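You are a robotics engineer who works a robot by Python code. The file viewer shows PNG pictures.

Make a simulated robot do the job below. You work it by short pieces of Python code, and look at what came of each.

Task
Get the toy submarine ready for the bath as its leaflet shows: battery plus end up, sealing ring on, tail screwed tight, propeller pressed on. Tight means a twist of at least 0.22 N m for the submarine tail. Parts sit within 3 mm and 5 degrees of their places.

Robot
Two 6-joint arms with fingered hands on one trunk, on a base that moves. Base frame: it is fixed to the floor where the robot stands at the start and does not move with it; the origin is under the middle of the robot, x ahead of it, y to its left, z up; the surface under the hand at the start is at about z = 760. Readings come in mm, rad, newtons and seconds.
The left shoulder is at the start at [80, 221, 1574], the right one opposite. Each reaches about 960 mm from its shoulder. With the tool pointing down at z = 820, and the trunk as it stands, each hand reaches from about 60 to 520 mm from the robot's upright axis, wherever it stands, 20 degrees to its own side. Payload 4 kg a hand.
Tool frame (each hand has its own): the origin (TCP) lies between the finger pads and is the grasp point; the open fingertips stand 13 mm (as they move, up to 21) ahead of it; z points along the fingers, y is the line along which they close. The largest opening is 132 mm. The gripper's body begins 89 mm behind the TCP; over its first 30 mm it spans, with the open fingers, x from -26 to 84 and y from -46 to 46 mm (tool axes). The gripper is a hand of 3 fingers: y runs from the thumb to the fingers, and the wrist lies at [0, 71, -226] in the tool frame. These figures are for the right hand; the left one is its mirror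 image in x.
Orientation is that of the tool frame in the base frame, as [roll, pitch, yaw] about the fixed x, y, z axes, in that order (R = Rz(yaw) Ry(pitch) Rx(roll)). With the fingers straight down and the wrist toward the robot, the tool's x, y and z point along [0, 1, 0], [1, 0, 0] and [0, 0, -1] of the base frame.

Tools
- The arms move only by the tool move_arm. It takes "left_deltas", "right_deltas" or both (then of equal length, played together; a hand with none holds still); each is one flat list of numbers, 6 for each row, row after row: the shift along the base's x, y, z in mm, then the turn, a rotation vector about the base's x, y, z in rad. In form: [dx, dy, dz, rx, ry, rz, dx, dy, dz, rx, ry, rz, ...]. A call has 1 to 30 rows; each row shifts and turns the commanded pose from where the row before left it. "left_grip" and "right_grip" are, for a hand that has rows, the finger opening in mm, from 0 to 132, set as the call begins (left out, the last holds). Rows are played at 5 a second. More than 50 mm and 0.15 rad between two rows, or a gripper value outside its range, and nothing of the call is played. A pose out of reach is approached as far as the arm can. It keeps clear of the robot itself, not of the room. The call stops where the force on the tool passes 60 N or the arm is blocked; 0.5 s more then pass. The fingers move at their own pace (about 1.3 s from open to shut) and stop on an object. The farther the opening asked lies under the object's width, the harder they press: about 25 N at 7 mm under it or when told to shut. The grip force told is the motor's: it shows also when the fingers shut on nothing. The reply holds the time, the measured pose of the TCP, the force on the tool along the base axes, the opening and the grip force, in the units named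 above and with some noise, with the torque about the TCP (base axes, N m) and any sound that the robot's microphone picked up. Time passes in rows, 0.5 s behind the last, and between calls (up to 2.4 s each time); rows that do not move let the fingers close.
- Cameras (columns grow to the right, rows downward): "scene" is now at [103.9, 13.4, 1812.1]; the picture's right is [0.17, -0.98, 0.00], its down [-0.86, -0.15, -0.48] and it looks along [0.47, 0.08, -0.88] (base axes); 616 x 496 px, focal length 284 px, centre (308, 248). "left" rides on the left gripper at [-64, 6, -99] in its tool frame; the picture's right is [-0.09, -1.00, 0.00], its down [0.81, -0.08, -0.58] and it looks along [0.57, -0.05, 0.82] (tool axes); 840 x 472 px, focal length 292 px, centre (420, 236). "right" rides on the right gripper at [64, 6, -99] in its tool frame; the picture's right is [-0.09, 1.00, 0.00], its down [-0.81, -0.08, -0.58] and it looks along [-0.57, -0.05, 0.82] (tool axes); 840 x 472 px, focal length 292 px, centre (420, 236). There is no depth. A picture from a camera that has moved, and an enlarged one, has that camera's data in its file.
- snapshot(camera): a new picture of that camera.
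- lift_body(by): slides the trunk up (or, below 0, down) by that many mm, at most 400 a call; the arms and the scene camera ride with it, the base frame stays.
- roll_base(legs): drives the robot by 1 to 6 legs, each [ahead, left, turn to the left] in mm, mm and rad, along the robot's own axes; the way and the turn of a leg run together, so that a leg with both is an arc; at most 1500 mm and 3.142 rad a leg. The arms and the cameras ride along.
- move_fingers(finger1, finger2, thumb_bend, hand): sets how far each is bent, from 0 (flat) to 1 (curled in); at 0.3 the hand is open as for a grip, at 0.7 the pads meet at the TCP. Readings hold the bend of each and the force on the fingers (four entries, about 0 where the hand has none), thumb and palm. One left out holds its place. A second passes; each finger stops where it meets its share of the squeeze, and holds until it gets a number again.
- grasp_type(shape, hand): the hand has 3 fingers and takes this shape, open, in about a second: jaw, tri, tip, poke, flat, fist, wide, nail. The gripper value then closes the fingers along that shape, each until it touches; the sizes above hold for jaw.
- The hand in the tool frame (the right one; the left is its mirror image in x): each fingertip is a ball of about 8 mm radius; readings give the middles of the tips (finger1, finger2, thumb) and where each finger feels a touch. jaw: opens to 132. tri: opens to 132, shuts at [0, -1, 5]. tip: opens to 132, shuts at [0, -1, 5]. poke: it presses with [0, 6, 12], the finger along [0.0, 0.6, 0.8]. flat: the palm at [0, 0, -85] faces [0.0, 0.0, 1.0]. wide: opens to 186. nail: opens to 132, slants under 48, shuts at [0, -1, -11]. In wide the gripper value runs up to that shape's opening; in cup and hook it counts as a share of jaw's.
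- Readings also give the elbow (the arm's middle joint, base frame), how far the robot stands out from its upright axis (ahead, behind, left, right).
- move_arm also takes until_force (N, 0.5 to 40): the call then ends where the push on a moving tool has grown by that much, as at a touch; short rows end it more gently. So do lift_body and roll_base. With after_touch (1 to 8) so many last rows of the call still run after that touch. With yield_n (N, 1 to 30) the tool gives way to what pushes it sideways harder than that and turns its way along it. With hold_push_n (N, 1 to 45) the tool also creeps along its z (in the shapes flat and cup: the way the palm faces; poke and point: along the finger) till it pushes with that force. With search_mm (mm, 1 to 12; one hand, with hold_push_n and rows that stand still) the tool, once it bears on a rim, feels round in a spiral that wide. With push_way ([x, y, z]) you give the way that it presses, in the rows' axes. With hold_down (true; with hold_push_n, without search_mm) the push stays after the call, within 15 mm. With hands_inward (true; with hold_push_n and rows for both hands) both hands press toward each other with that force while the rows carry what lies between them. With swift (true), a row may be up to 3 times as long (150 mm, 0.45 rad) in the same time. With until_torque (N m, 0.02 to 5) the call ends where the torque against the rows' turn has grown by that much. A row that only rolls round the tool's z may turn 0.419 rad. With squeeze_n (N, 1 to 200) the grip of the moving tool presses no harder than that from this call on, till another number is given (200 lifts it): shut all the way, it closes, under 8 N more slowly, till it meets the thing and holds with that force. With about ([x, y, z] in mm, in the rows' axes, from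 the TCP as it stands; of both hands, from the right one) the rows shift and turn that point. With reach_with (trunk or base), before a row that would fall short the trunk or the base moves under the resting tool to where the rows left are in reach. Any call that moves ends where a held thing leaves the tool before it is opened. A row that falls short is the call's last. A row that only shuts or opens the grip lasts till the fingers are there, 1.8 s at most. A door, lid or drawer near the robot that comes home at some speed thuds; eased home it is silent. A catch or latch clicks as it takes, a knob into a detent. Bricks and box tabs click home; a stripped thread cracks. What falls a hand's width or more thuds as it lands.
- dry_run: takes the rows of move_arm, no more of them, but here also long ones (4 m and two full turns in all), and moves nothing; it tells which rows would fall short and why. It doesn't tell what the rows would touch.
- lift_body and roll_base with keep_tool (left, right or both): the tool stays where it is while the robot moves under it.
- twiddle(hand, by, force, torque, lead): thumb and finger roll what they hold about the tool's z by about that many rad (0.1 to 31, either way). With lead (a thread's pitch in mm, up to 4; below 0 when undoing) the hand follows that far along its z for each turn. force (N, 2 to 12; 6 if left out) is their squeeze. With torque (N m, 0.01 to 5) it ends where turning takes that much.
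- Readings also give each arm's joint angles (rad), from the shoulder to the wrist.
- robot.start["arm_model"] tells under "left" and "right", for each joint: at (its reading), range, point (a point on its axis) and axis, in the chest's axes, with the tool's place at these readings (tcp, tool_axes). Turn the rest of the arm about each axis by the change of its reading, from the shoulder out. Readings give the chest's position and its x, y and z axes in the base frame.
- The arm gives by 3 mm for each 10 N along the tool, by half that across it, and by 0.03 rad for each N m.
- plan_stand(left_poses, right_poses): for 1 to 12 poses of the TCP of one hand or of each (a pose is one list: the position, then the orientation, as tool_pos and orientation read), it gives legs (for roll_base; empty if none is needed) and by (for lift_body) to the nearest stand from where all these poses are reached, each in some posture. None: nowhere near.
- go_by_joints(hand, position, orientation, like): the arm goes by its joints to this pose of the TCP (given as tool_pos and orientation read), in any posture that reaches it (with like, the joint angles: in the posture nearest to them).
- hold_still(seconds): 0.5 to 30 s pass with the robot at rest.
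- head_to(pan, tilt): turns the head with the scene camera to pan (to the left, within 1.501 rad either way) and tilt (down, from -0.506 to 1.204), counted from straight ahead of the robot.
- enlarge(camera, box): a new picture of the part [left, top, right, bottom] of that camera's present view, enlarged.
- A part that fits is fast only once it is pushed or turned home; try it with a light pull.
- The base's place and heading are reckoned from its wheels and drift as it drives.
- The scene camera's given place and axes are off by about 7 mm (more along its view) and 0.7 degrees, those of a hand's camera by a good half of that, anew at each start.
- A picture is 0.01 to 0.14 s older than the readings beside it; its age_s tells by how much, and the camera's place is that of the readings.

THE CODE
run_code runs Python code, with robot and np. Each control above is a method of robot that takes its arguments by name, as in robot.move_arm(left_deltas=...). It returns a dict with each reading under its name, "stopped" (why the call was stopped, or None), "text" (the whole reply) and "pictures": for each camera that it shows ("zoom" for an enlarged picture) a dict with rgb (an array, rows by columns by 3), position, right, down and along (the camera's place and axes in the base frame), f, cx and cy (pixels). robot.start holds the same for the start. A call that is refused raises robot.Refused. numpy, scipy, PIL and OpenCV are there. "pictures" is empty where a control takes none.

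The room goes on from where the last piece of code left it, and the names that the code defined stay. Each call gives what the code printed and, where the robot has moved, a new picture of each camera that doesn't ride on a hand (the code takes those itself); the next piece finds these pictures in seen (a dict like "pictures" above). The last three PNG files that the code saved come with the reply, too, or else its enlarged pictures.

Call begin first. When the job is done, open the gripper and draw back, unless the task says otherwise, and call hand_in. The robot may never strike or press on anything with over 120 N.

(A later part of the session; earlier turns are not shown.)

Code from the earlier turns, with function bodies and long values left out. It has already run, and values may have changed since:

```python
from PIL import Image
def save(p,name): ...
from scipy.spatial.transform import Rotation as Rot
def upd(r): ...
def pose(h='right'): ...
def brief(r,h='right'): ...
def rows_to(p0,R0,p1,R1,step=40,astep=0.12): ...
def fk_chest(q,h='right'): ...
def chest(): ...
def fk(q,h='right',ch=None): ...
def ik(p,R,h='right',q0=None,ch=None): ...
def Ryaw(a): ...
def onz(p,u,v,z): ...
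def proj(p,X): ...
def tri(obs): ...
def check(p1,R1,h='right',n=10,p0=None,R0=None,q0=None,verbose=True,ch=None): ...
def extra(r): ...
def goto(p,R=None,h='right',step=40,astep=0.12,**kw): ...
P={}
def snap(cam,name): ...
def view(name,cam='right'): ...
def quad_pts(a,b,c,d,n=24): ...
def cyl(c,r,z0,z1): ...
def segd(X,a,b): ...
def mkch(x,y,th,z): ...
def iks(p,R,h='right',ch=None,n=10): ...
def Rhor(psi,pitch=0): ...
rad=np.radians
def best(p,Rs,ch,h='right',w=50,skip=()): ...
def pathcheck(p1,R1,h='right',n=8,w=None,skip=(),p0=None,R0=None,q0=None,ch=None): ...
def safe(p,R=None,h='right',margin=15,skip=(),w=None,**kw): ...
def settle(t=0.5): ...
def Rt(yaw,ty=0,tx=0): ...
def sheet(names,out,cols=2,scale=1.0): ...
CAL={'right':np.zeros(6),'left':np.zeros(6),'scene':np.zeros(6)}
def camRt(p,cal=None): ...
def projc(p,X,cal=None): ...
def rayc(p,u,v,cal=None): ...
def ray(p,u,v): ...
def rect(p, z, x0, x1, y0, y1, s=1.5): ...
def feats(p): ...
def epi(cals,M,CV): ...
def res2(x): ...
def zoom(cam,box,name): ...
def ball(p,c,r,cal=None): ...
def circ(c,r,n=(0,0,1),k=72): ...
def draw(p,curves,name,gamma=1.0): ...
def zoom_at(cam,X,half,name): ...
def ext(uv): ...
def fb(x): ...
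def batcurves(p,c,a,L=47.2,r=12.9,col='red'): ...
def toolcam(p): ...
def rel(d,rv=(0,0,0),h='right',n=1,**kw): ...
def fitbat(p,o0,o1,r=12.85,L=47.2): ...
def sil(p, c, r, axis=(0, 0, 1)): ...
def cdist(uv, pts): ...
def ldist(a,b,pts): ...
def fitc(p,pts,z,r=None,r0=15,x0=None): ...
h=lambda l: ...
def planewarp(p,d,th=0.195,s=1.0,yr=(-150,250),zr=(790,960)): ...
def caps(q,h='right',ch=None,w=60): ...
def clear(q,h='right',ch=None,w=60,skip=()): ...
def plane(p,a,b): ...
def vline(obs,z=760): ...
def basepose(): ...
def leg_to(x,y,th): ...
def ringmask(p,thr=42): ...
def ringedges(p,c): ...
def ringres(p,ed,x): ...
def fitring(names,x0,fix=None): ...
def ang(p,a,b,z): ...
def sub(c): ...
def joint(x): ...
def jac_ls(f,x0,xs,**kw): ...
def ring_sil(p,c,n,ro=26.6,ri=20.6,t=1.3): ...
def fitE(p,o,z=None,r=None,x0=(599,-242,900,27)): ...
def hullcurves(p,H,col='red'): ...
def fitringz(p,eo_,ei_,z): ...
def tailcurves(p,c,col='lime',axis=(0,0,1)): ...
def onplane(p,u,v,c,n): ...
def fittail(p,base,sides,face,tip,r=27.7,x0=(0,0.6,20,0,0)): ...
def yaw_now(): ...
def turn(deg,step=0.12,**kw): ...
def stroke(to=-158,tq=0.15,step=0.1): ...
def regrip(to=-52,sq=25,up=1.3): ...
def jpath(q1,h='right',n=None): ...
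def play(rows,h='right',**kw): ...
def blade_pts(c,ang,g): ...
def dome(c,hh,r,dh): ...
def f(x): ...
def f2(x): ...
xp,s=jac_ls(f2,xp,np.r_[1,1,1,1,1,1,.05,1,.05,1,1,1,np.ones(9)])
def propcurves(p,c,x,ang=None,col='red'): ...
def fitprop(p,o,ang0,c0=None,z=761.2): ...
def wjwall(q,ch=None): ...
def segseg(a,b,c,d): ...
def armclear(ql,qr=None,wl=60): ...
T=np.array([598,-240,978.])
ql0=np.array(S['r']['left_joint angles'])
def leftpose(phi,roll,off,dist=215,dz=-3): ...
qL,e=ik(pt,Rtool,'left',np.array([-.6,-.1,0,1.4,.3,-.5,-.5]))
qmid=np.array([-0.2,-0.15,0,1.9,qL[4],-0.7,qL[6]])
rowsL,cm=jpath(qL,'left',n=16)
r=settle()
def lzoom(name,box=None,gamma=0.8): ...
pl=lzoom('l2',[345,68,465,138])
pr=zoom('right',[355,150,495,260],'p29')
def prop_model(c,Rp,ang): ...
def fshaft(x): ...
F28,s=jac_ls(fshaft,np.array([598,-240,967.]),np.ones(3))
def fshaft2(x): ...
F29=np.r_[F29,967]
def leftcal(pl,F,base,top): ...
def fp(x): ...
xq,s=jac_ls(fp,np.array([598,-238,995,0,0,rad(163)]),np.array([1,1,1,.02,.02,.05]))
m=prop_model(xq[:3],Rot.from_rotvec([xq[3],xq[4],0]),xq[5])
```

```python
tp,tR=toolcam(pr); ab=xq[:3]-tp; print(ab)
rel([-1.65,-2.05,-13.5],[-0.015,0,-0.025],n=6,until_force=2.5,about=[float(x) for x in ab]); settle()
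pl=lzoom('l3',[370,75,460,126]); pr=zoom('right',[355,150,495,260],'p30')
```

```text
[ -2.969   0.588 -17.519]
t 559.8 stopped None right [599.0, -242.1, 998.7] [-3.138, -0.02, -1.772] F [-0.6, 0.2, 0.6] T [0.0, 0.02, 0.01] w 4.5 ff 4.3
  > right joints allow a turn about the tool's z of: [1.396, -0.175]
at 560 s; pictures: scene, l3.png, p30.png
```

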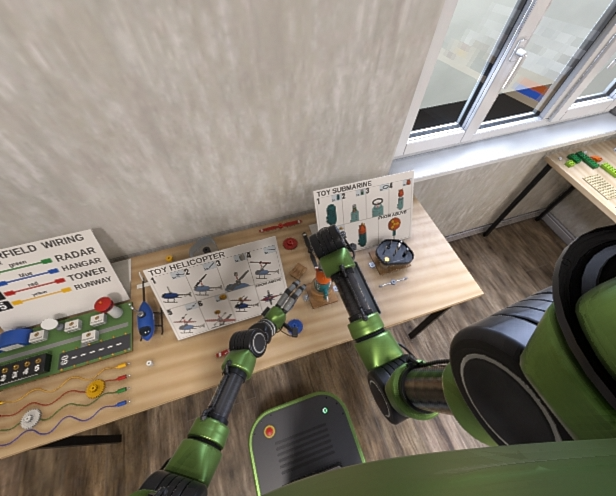

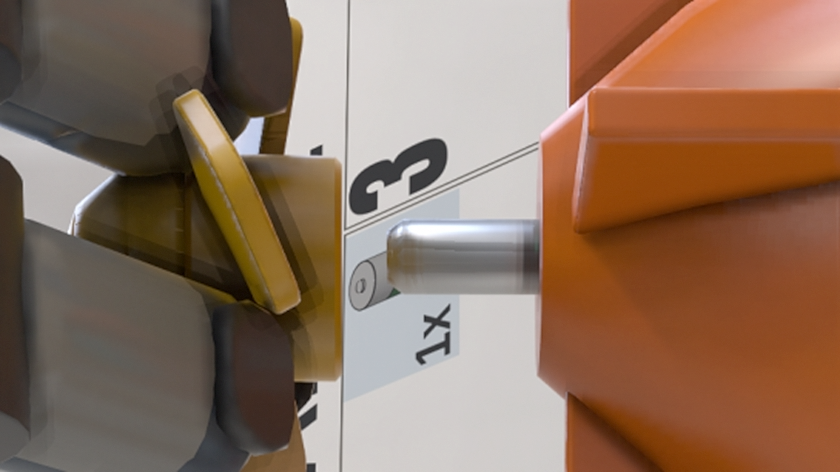

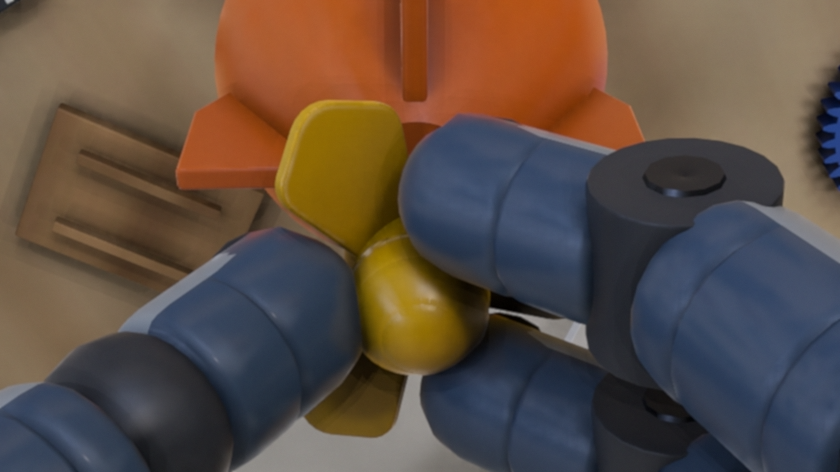

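```python
def offset(pr,sh_uv,prop_uv,gap,dpx,scale):
    a=onz(pr,*sh_uv,967); b=onz(pr,*prop_uv,967+10.8+gap+xp[3]); d=(b-a)[:2]
    ey=toolcam(pr)[1].apply([0,1,0])[:2]; el=np.array([0.5,0.866])
    sol=np.linalg.solve(np.array([ey,el]),[d@ey,dpx/scale]); print('right only',d,'combined',sol); return sol
o=offset(pr,(412.5,178),(421,296),3.1,12,15.1)
rel([-o[0],-o[1],-1.5],n=3); settle()
pl=lzoom('l4',[370,75,460,126]); pr=zoom('right',[355,150,495,260],'p31')
```

```text
right only [-0.338  1.839] combined [-0.471  1.189]
t 561.2 stopped None right [597.7, -243.3, 996.3] [-3.138, -0.02, -1.772] F [-0.1, -0.2, -0.1] T [0.02, 0.0, -0.02] w 4.5 ff 4.0
  > right joints allow a turn about the tool's z of: [1.396, -0.175]
at 562 s; pictures: scene, l4.png, p31.png
```

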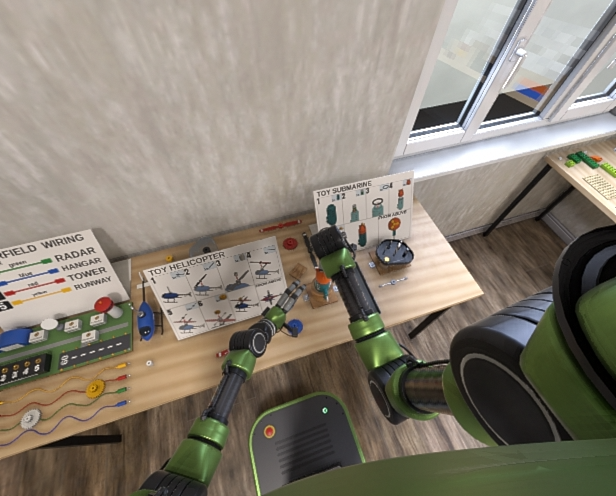

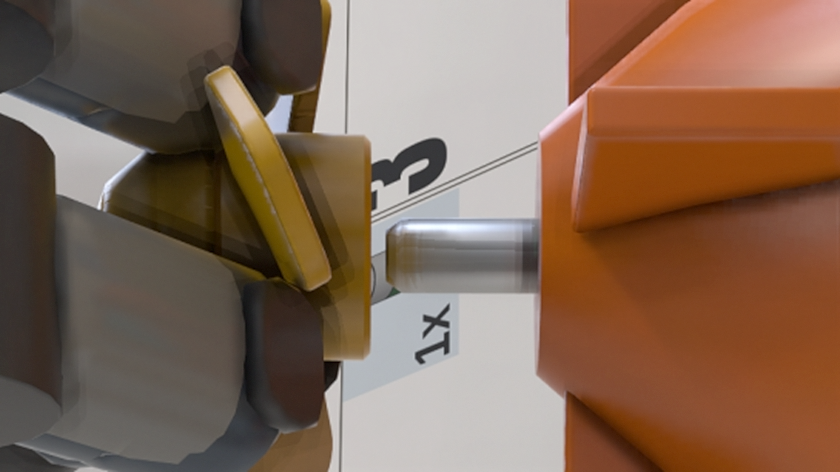

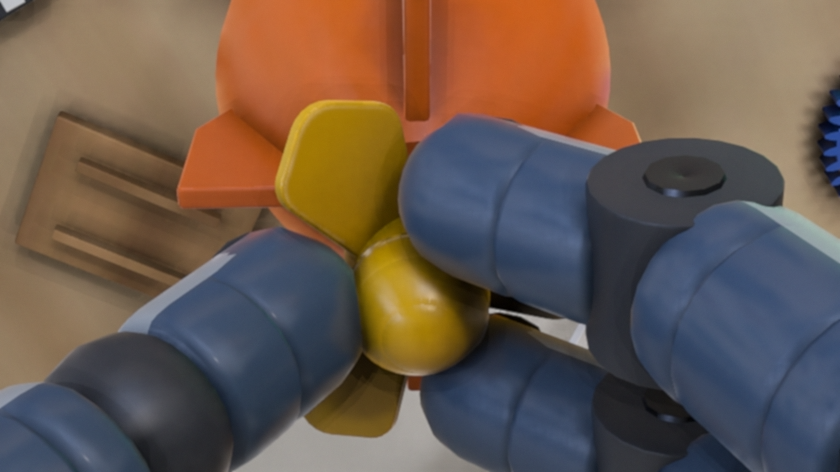

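```python
o=offset(pr,(414.5,197),(421,296),1.0,-9.5,15.1)
rel([-o[0]*0.85,-o[1]*0.85,0],n=3); settle()
pl=lzoom('l5',[370,75,460,126]); pr=zoom('right',[355,150,495,260],'p32')
```

```text
right only [-0.486  0.373] combined [-0.636 -0.359]
t 562.4 stopped None right [597.7, -243.2, 996.4] [-3.138, -0.02, -1.772] F [0.0, 0.3, 1.2] T [0.0, -0.02, -0.01] w 5.7 ff 3.8
  > right joints allow a turn about the tool's z of: [1.396, -0.175]
at 563 s; pictures: scene, l5.png, p32.png
```

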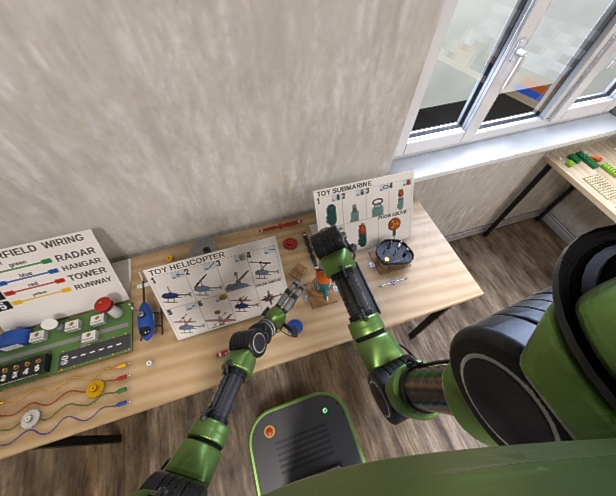

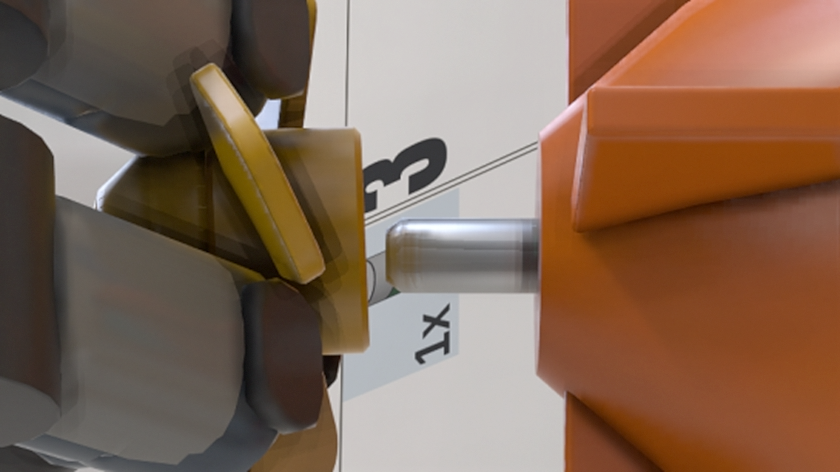

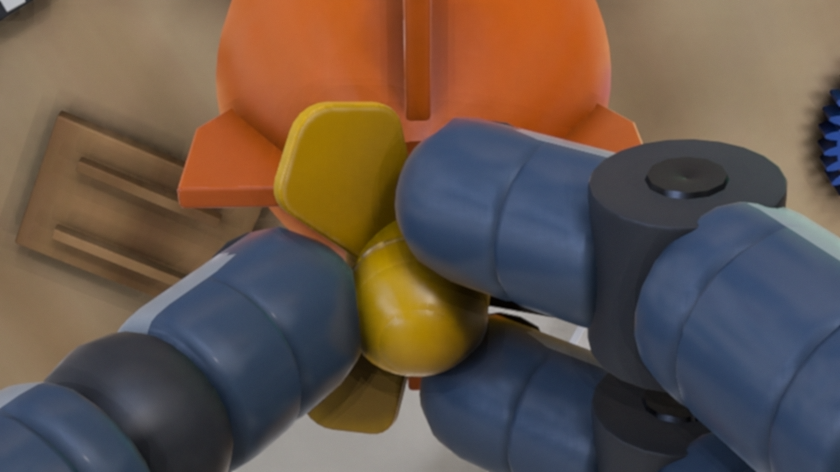

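```python
rel([0.45,0.65,0],n=3); settle()
pl=lzoom('l6',[370,75,460,126]); pr=zoom('right',[355,150,495,260],'p33')
```

```text
t 564.0 stopped None right [598.9, -242.1, 997.8] [-3.138, -0.02, -1.772] F [-0.5, 0.3, -1.5] T [0.01, 0.0, -0.02] w 5.8 ff 3.9
  > right joints allow a turn about the tool's z of: [1.396, -0.175]
at 564 s; pictures: scene, l6.png, p33.png
```

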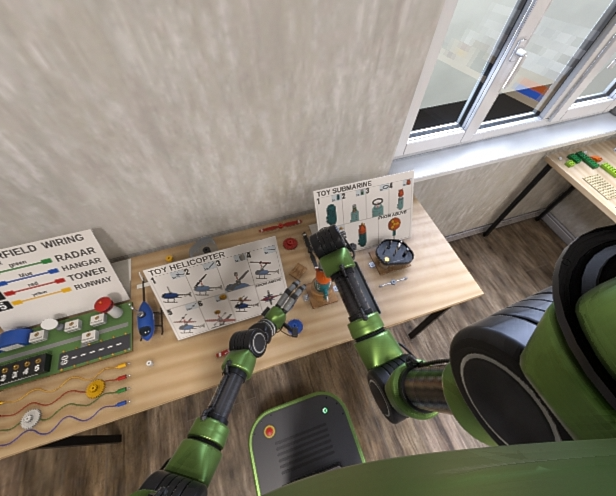

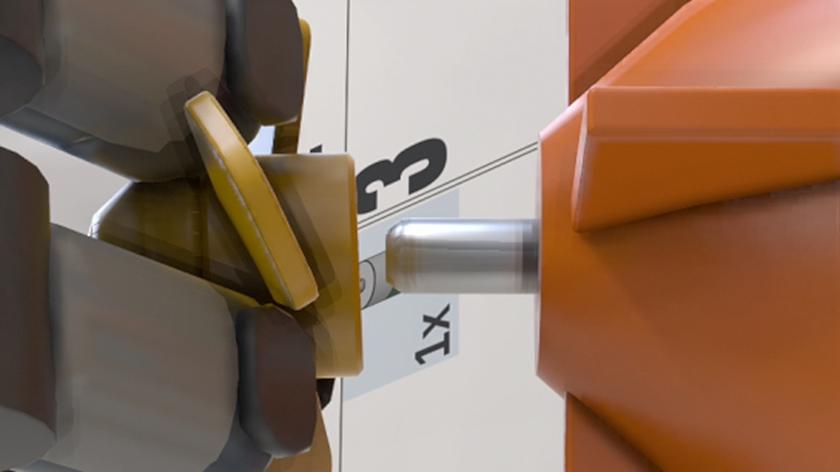

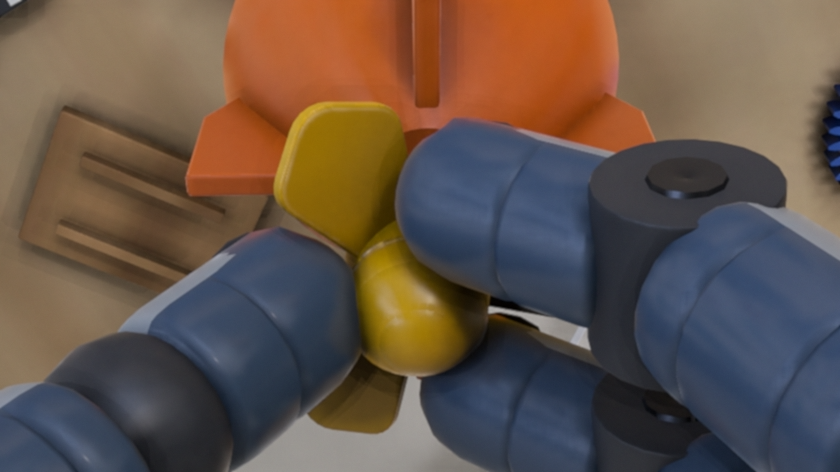

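```python
r=rel([-0.35,-0.3,-4.5],n=9,until_force=2.5); r=settle(); brief(r); print(r['right_finger forces'])
pl=lzoom('l7',[370,75,460,126]); pr=zoom('right',[355,150,495,260],'p34')
```

```text
t 566.4 stopped None right [599.6, -243.4, 994.3] [-3.138, -0.02, -1.772] F [0.4, -0.1, 1.1] T [0.01, -0.02, 0.0] w 4.8 ff 3.9
  > right joints allow a turn about the tool's z of: [1.396, -0.175]
t 566.9 stopped None right [599.6, -243.4, 994.2] [-3.138, -0.02, -1.772] F [0.5, 0.6, -0.4] T [0.01, -0.01, 0.02] w 4.8 ff 4.3
[2.1, 3.2, 0.0, 0.1, 3.4, 0.0]
at 567 s; pictures: scene, l7.png, p34.png
```

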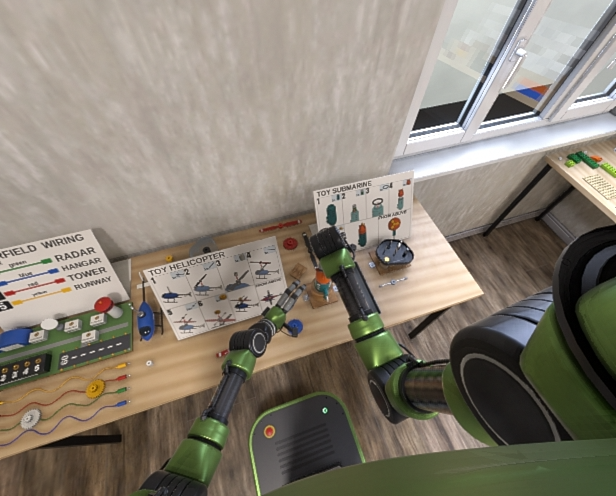

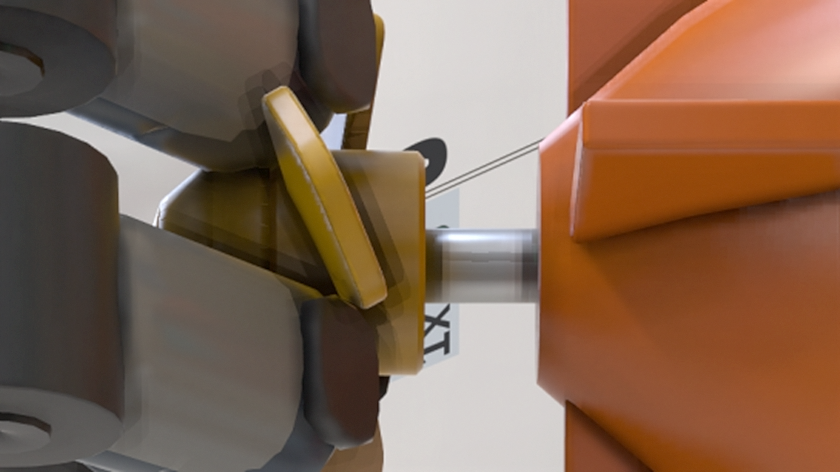

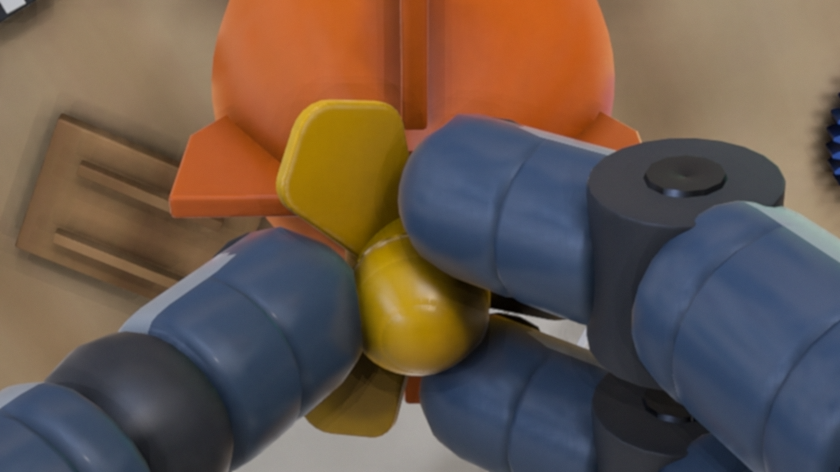

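```python
r=rel([0,0,-9],n=18,until_force=4,squeeze_n=7); r=settle(); brief(r); print(r['right_finger forces'])
pl=lzoom('l8',[370,75,460,126]); pr=zoom('right',[355,150,495,260],'p35')
```

```text
t 570.7 stopped None right [599.1, -243.3, 985.5] [-3.138, -0.02, -1.772] F [0.9, -0.5, 1.1] T [0.01, -0.02, 0.02] w 3.6 ff 6.7
  > right joints allow a turn about the tool's z of: [1.571, -0.175]
t 571.2 stopped None right [599.2, -243.3, 985.3] [-3.138, -0.02, -1.772] F [0.0, -0.2, 2.0] T [-0.01, 0.02, 0.0] w 3.6 ff 6.9
[4.1, 4.4, 0.1, 0.0, 6.8, 0.1]
at 571 s; pictures: scene, l8.png, p35.png
```

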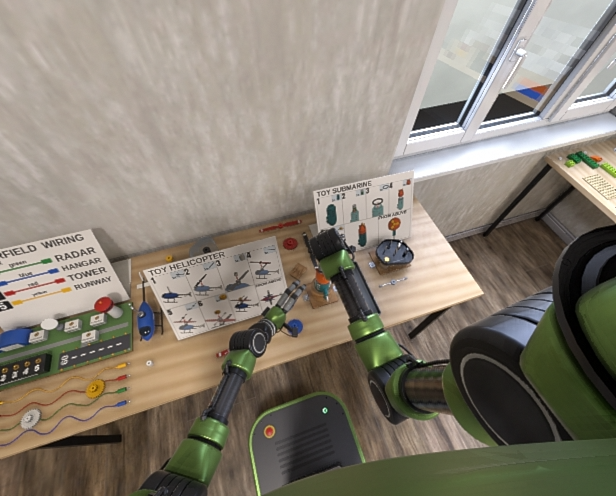

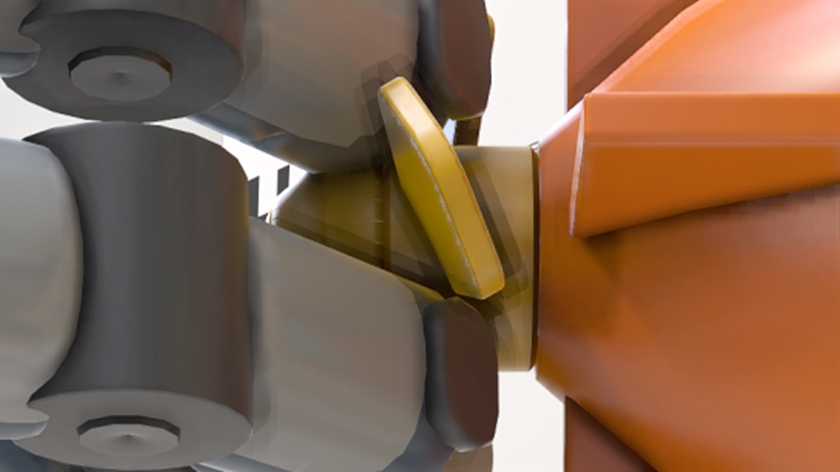

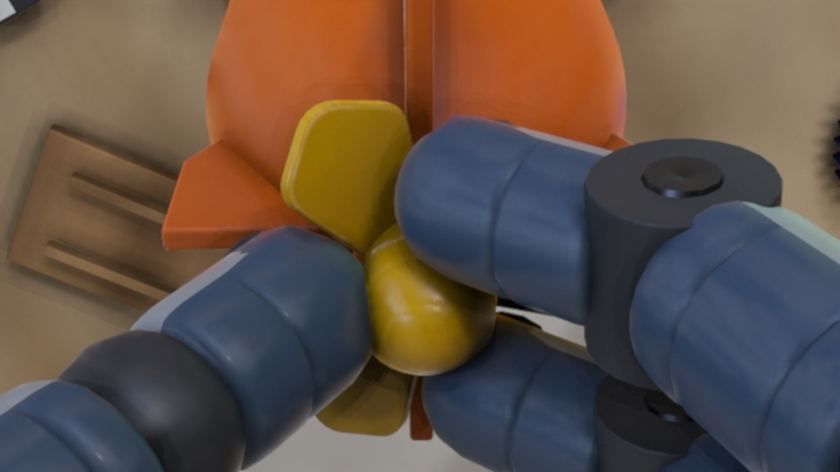

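```python
r=rel([0,0,0],n=3,squeeze_n=14); print(r['right_finger forces'])
for i in range(8):
    r=rel([0,0,-0.7],n=2,until_force=12); r2=settle(0.5); extra(r2) ; print('   ',r2['right_wrist_force'],r2['right_finger forces'])
    if r2['right_wrist_force'][2]>12 or r['stopped']: break
pl=lzoom('l9',[370,75,460,126]); pr=zoom('right',[355,150,495,260],'p36')
```

```text
t 571.9 stopped None right [599.2, -243.2, 985.2] [-3.14, -0.02, -1.772] F [-1.0, -0.3, 1.3] T [0.03, 0.02, -0.02] w 4.0 ff 14.0
  > right joints allow a turn about the tool's z of: [1.571, -0.175]
[7.4, 7.4, 0.1, 0.0, 12.6, 0.0]
t 572.6 stopped None right [599.3, -243.1, 985.0] [-3.138, -0.02, -1.772] F [0.1, -0.4, 3.8] T [0.06, 0.03, 0.02] w 4.1 ff 13.5
  > right joints allow a turn about the tool's z of: [1.571, -0.175]
  > heard: snap
    [-1.1, -0.7, 4.8] [8.4, 8.2, 0.0, 0.1, 13.4, 0.0]
t 573.9 stopped None right [600.5, -242.1, 983.7] [-3.14, -0.017, -1.771] F [0.3, 0.2, 5.5] T [0.03, 0.05, -0.03] w 4.1 ff 14.6
  > right joints allow a turn about the tool's z of: [1.571, -0.175]
    [-0.5, 0.2, 6.4] [8.7, 8.7, 0.0, 0.0, 13.8, 0.0]
t 574.9 stopped None right [600.7, -241.9, 983.7] [-3.14, -0.017, -1.771] F [-0.3, -0.5, 6.3] T [0.03, 0.07, 0.01] w 4.1 ff 14.1
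  > right joints allow a turn about the tool's z of: [1.571, -0.175]
    [0.1, 0.2, 6.6] [8.8, 8.7, 0.0, 0.0, 13.8, 0.0]
t 576.0 stopped None right [600.7, -241.9, 983.7] [-3.14, -0.017, -1.771] F [-0.8, 0.2, 6.3] T [0.02, 0.06, -0.02] w 4.1 ff 14.3
  > right joints allow a turn about the tool's z of: [1.571, -0.175]
    [0.1, 0.3, 5.9] [8.7, 8.7, 0.0, 0.0, 13.9, 0.0]
t 577.1 stopped None right [599.7, -241.1, 983.4] [-3.14, -0.017, -1.771] F [-0.3, -0.6, 7.1] T [0.03, 0.04, 0.0] w 4.4 ff 14.0
  > right joints allow a turn about the tool's z of: [1.571, -0.175]
    [-0.7, 0.1, 8.4] [9.3, 9.0, 0.0, 0.0, 14.5, 0.0]
t 578.2 stopped None right [600.0, -241.3, 983.4] [-3.14, -0.017, -1.771] F [0.2, -0.4, 8.0] T [0.03, 0.1, 0.02] w 4.4 ff 13.9
  > right joints allow a turn about the tool's z of: [1.571, -0.175]
    [-0.2, -0.9, 7.6] [9.2, 9.2, 0.1, 0.1, 14.5, 0.0]
t 579.5 stopped None right [600.1, -240.9, 983.2] [-3.138, -0.017, -1.771] F [1.2, 0.6, 10.7] T [0.01, 0.06, 0.02] w 4.5 ff 14.5
  > right joints allow a turn about the tool's z of: [1.571, -0.175]
    [0.8, -0.2, 9.3] [10.1, 9.5, 0.0, 0.0, 15.2, 0.1]
t 580.6 stopped None right [600.2, -240.9, 983.1] [-3.138, -0.017, -1.771] F [-0.9, 0.2, 10.3] T [0.03, 0.1, -0.02] w 4.5 ff 13.8
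  > right joints allow a turn about the tool's z of: [1.571, -0.175]
    [-0.6, -0.3, 10.6] [10.1, 9.5, 0.1, 0.0, 15.4, 0.0]
at 581 s; pictures: scene, l9.png, p36.png
```

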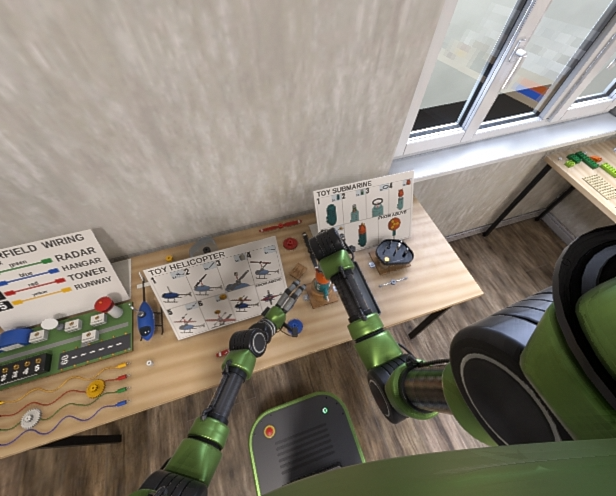

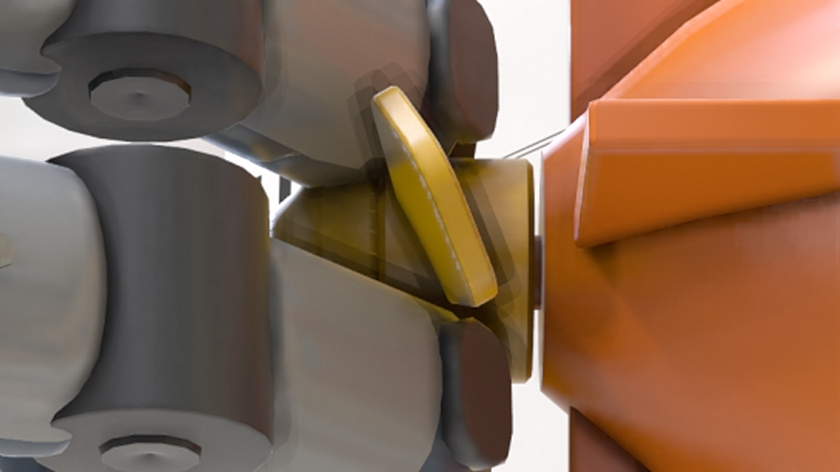

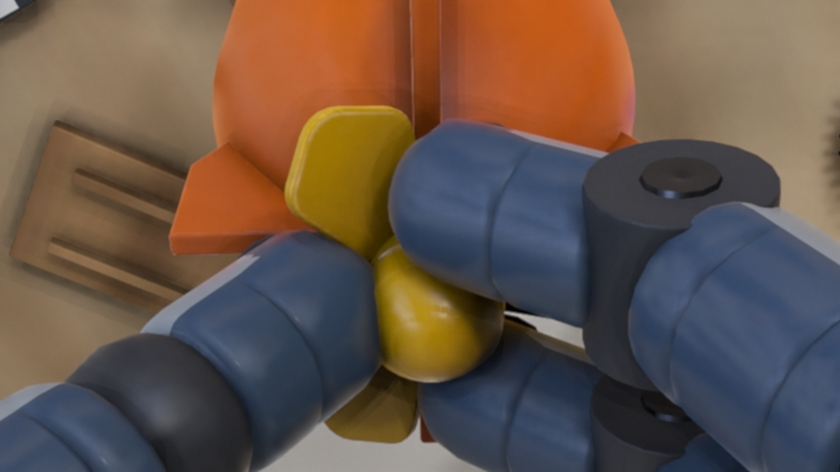

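```python
for i in range(12):
    r=upd(robot.move_arm(right_deltas=[0,0,0.6,0,0,0]+[0]*18,**({'squeeze_n':5} if i==3 else {}))); extra(r) if 'heard' in r['text'] else None
    fz=np.mean([settle(0.5)['right_wrist_force'][2] for k in range(2)]); print(i,r['right_tool_pos'][2],round(fz,1),r['right_finger forces'])
    if fz<-1.0: break
pl=lzoom('l10',[370,75,460,126])
```

```text
0 983.1 10.3 [9.9, 9.4, 0.0, 0.0, 15.3, 0.1]
1 983.3 8.5 [9.6, 9.4, 0.0, 0.1, 14.9, 0.0]
2 983.3 8.0 [9.7, 9.5, 0.0, 0.0, 14.9, 0.0]
3 983.4 6.4 [5.8, 5.6, 0.0, 0.0, 6.6, 0.0]
4 983.5 5.9 [5.5, 5.2, 0.1, 0.0, 6.2, 0.1]
5 984.0 4.4 [5.3, 5.0, 0.0, 0.0, 5.5, 0.0]
6 984.8 4.4 [5.2, 4.9, 0.0, 0.1, 5.5, 0.0]
7 984.8 3.6 [5.2, 5.1, 0.1, 0.0, 5.7, 0.0]
8 985.3 2.0 [5.0, 4.7, 0.1, 0.1, 5.3, 0.1]
9 985.3 2.3 [5.0, 4.7, 0.0, 0.0, 5.2, 0.1]
10 985.6 0.4 [4.7, 4.5, 0.1, 0.0, 4.7, 0.0]
11 985.8 -0.4 [4.5, 4.4, 0.1, 0.0, 4.5, 0.0]
at 604 s; pictures: scene, l10.png
```

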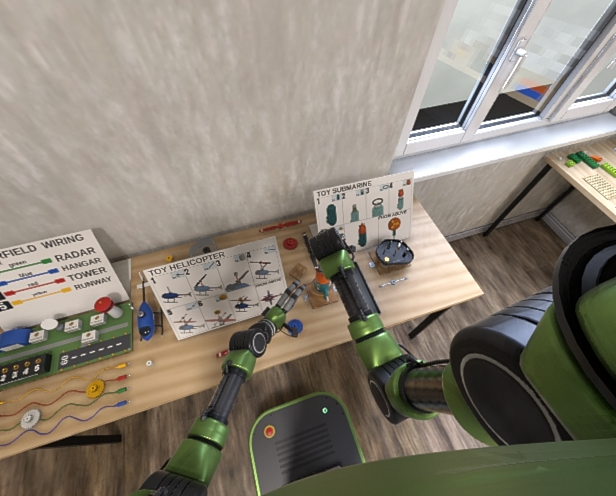

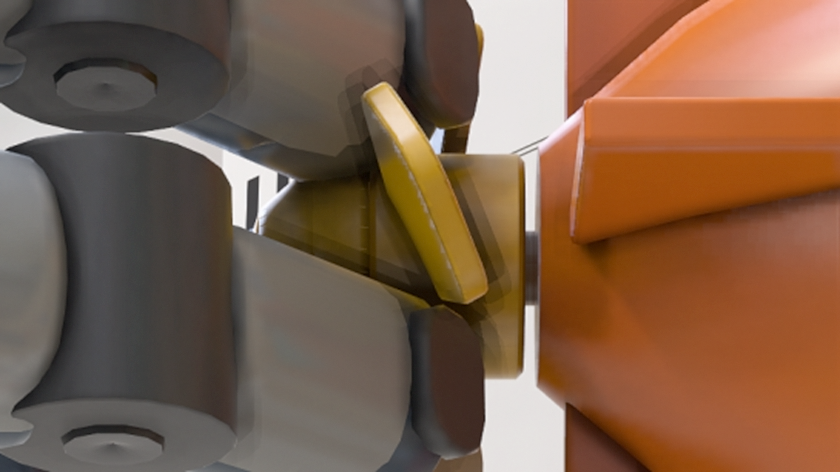

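```python
for i in range(5):
    r=upd(robot.move_arm(right_deltas=[0,0,0.6,0,0,0]+[0]*18)); extra(r) if 'heard' in r['text'] else None
    fz=np.mean([settle(0.5)['right_wrist_force'][2] for k in range(3)]); print(i,r['right_tool_pos'][2],round(fz,1),r['right_finger forces'])
    if fz<-1.4: break
pl=lzoom('l11',[370,75,460,126])
```

```text
0 985.8 -0.2 [4.6, 4.4, 0.1, 0.0, 4.5, 0.0]
1 986.3 -2.7 [4.2, 4.2, 0.1, 0.1, 4.1, 0.0]
at 609 s; pictures: scene, l11.png
```

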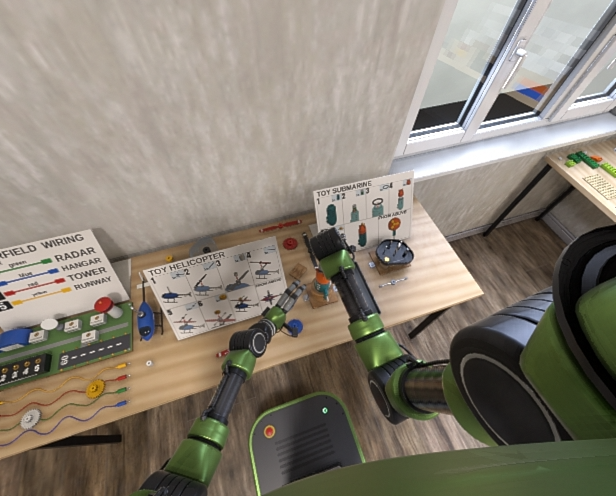

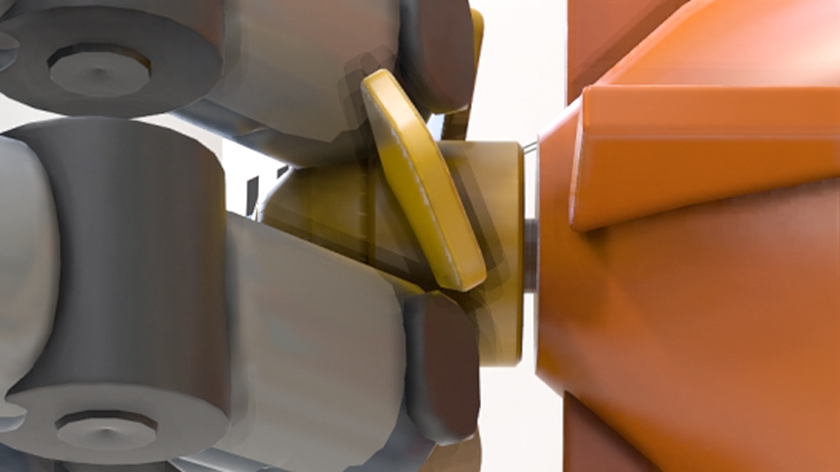

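```python
rel([0,0,-0.8],n=2)
r=rel([0,0,0],n=4,right_grip=10); r=settle(); brief(r); print(r['right_finger forces'],r['right_fingertips'])
r=rel([0,0,8],n=8,until_force=3); print(r['right_finger forces'])
pl=lzoom('l12',[360,70,470,132])
if not r['stopped']:
    r=rel([0,0,45],n=5,right_grip=30,until_force=3); settle()
pl=lzoom('l13',[370,35,600,165]); pr=zoom('right',[345,100,505,220],'p37')
```

```text
t 609.4 stopped None right [599.7, -242.9, 986.3] [-3.137, -0.019, -1.772] F [-0.8, 0.2, -3.2] T [0.02, 0.01, 0.0] w 3.9 ff 4.5
  > right joints allow a turn about the tool's z of: [1.571, -0.175]
t 610.8 stopped None right [600.0, -242.5, 987.2] [-3.137, -0.019, -1.772] F [0.1, 0.4, 0.3] T [-0.02, -0.01, -0.02] w 11.4 ff 0.1
  > right joints allow a turn about the tool's z of: [1.571, -0.175]
t 611.3 stopped None right [600.0, -242.6, 987.1] [-3.137, -0.019, -1.772] F [-0.2, 0.1, -0.4] T [0.03, -0.03, -0.05] w 11.4 ff 0.2
[0.1, 0.1, 0.0, 0.0, 0.0, 0.1] [[12.6, 12.4, 5.4], [-12.1, 12.8, 5.0], [-0.1, -14.1, 3.7]]
t 613.3 stopped None right [600.5, -243.2, 995.2] [-3.137, -0.019, -1.772] F [0.2, 0.2, -1.2] T [0.01, -0.02, -0.02] w 11.4 ff 0.0
  > right joints allow a turn about the tool's z of: [1.396, -0.175]
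[0.0, 0.1, 0.0, 0.0, 0.1, 0.1]
t 615.5 stopped None right [598.9, -241.0, 1039.2] [-3.137, -0.019, -1.772] F [-0.2, -0.8, 0.0] T [-0.01, -0.03, -0.01] w 30.9 ff 0.1
  > right joints allow a turn about the tool's z of: [1.222, -0.175]
at 616 s; pictures: scene, l12.png, l13.png, p37.png
```

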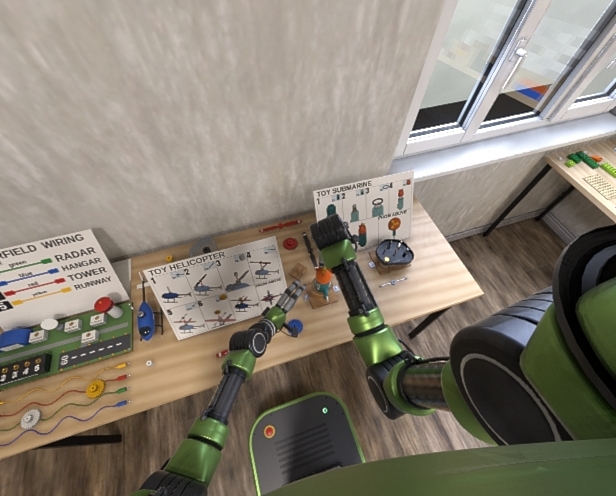

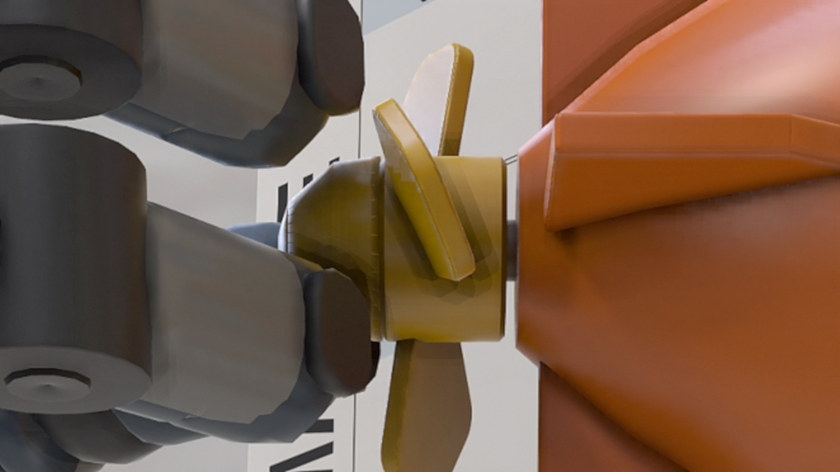

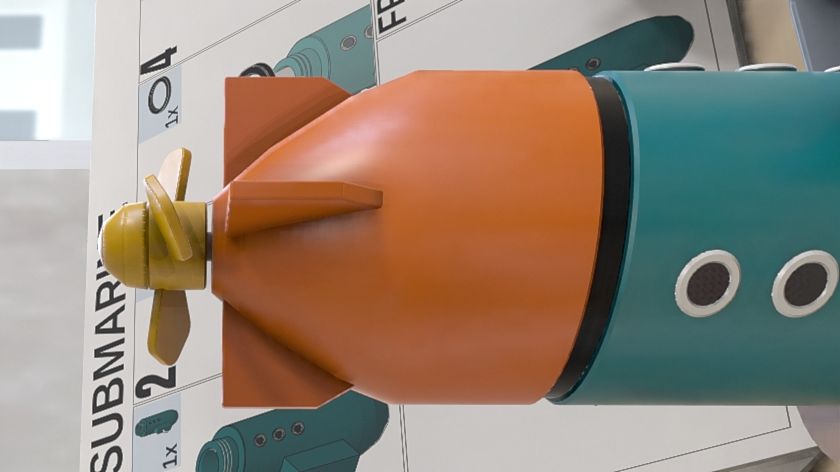

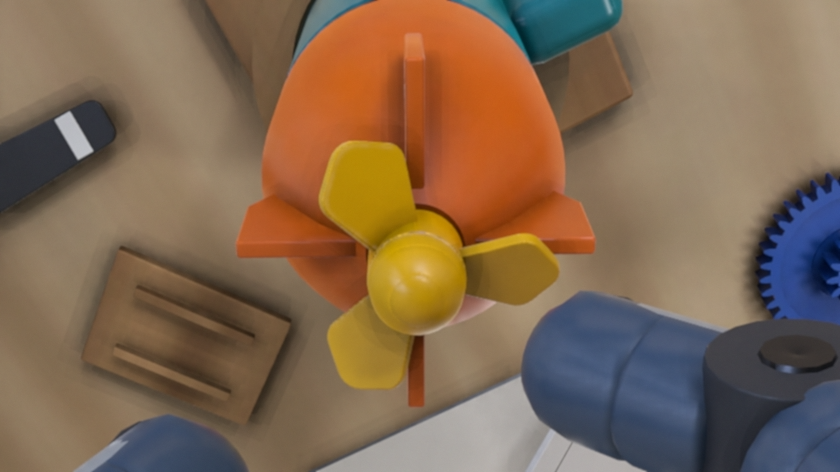

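```python
lzoom('l14',[470,45,600,155],gamma=0.55)
safe([600,-260,1080],Rt(160),w=30)
rowsL,cm=jpath(qmid,'left',n=16); r=play(rowsL,'left')
assert not r['stopped']
rowsL,cm=jpath(ql0,'left',n=24); r=play(rowsL,'left',left_grip=132)
r=safe([480,-520,1080],Rt(120),w=132,right_grip=132,squeeze_n=200)
r=upd(robot.head_to(pan=0.0,tilt=1.05)); r=settle(3); extra(r); brief(r); brief(r,'left')
zoom('scene',[130,190,480,400],'z1'); zoom_at('scene',[598,-240,900],45,'z2')
```

```text
t 616.9 stopped None right [600.1, -261.3, 1080.4] [-3.14, 0.003, -1.916] F [0.3, 0.4, -0.3] T [-0.02, 0.03, -0.02] w 30.9 ff 0.1
  > right joints allow a turn about the tool's z of: [1.047, -0.349]
rows 16 max 18.104348671257902 0.02378032626891443 (69, 'th', 'hull') end [ 609.842   -6.738 1203.196]
t 620.6 stopped None left [613.3, -4.9, 1202.4] [1.29, -0.208, 1.082] F [0.6, -0.2, 0.0] T [-0.03, 0.02, -0.01] w 38.7 ff 0.1
  > left joints allow a turn about the tool's z of: [0.698, -3.316]
[-0.197, -0.152, 0.0, 1.901, 0.585, -0.702, -0.86]
rows 24 max 42.5994044345696 0.09974682527949535 (121, 'thb', 'heli') end [  80.818  572.921 1137.672]
t 625.9 stopped None left [84.5, 575.2, 1137.1] [-2.983, -0.575, 1.003] F [0.2, -0.8, -0.5] T [0.0, -0.03, 0.0] w 131.9 ff 0.1
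  > left joints allow a turn about the tool's z of: [0.873, -1.047]
[1.271, -0.099, 0.0, 2.175, -0.571, -1.258, -1.829]
t 628.1 stopped None right [479.1, -521.2, 1079.7] [3.138, 0.004, -2.62] F [-0.8, -0.2, 0.1] T [0.03, -0.03, -0.01] w 132.1 ff 0.1
  > right joints allow a turn about the tool's z of: [0.873, -0.349]
t 632.3 stopped None right [479.1, -521.2, 1080.1] [3.139, 0.005, -2.621] F [-0.6, 0.1, -0.2] T [0.01, -0.03, 0.0] w 132.1 ff 0.1
t 632.3 stopped None left [85.3, 574.6, 1136.7] [-2.982, -0.574, 1.006] F [0.4, 0.0, -0.3] T [0.0, 0.01, -0.03] w 131.9 ff 0.1
at 632 s; pictures: scene, l14.png, z1.png, z2.png
```

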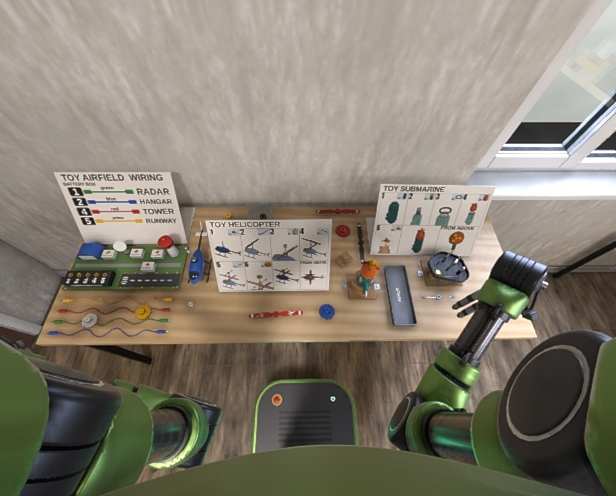

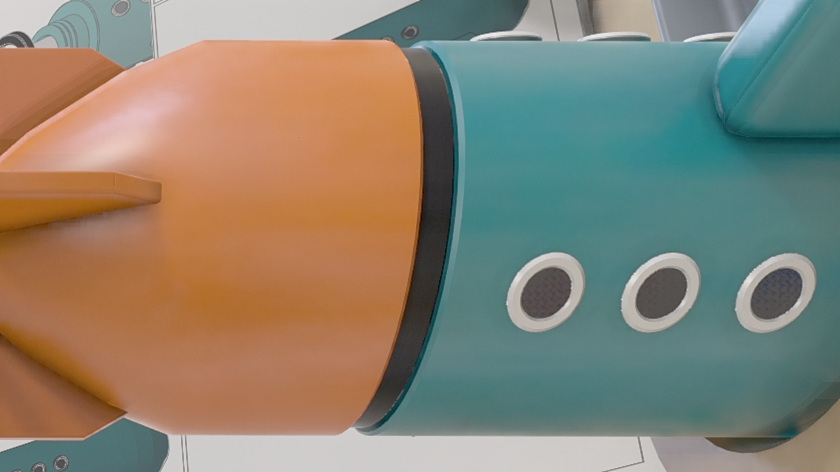

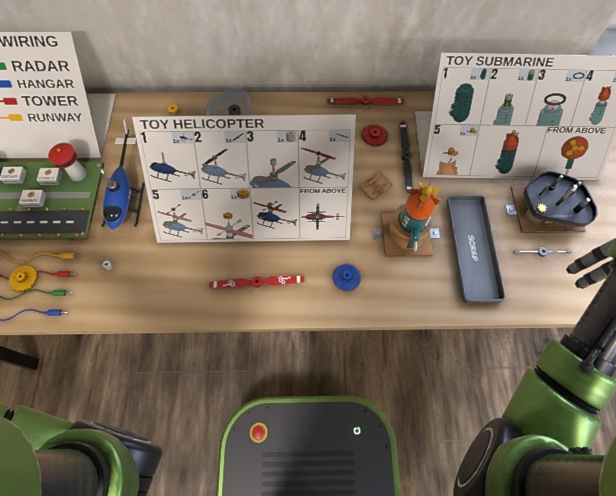

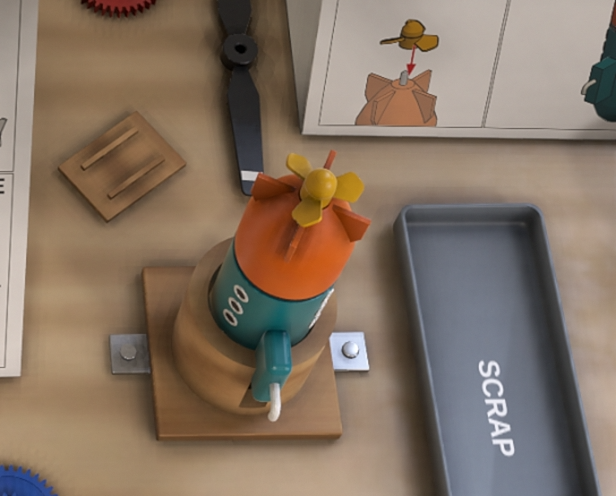

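Request:
hand_in()

```text
Handed in.
```

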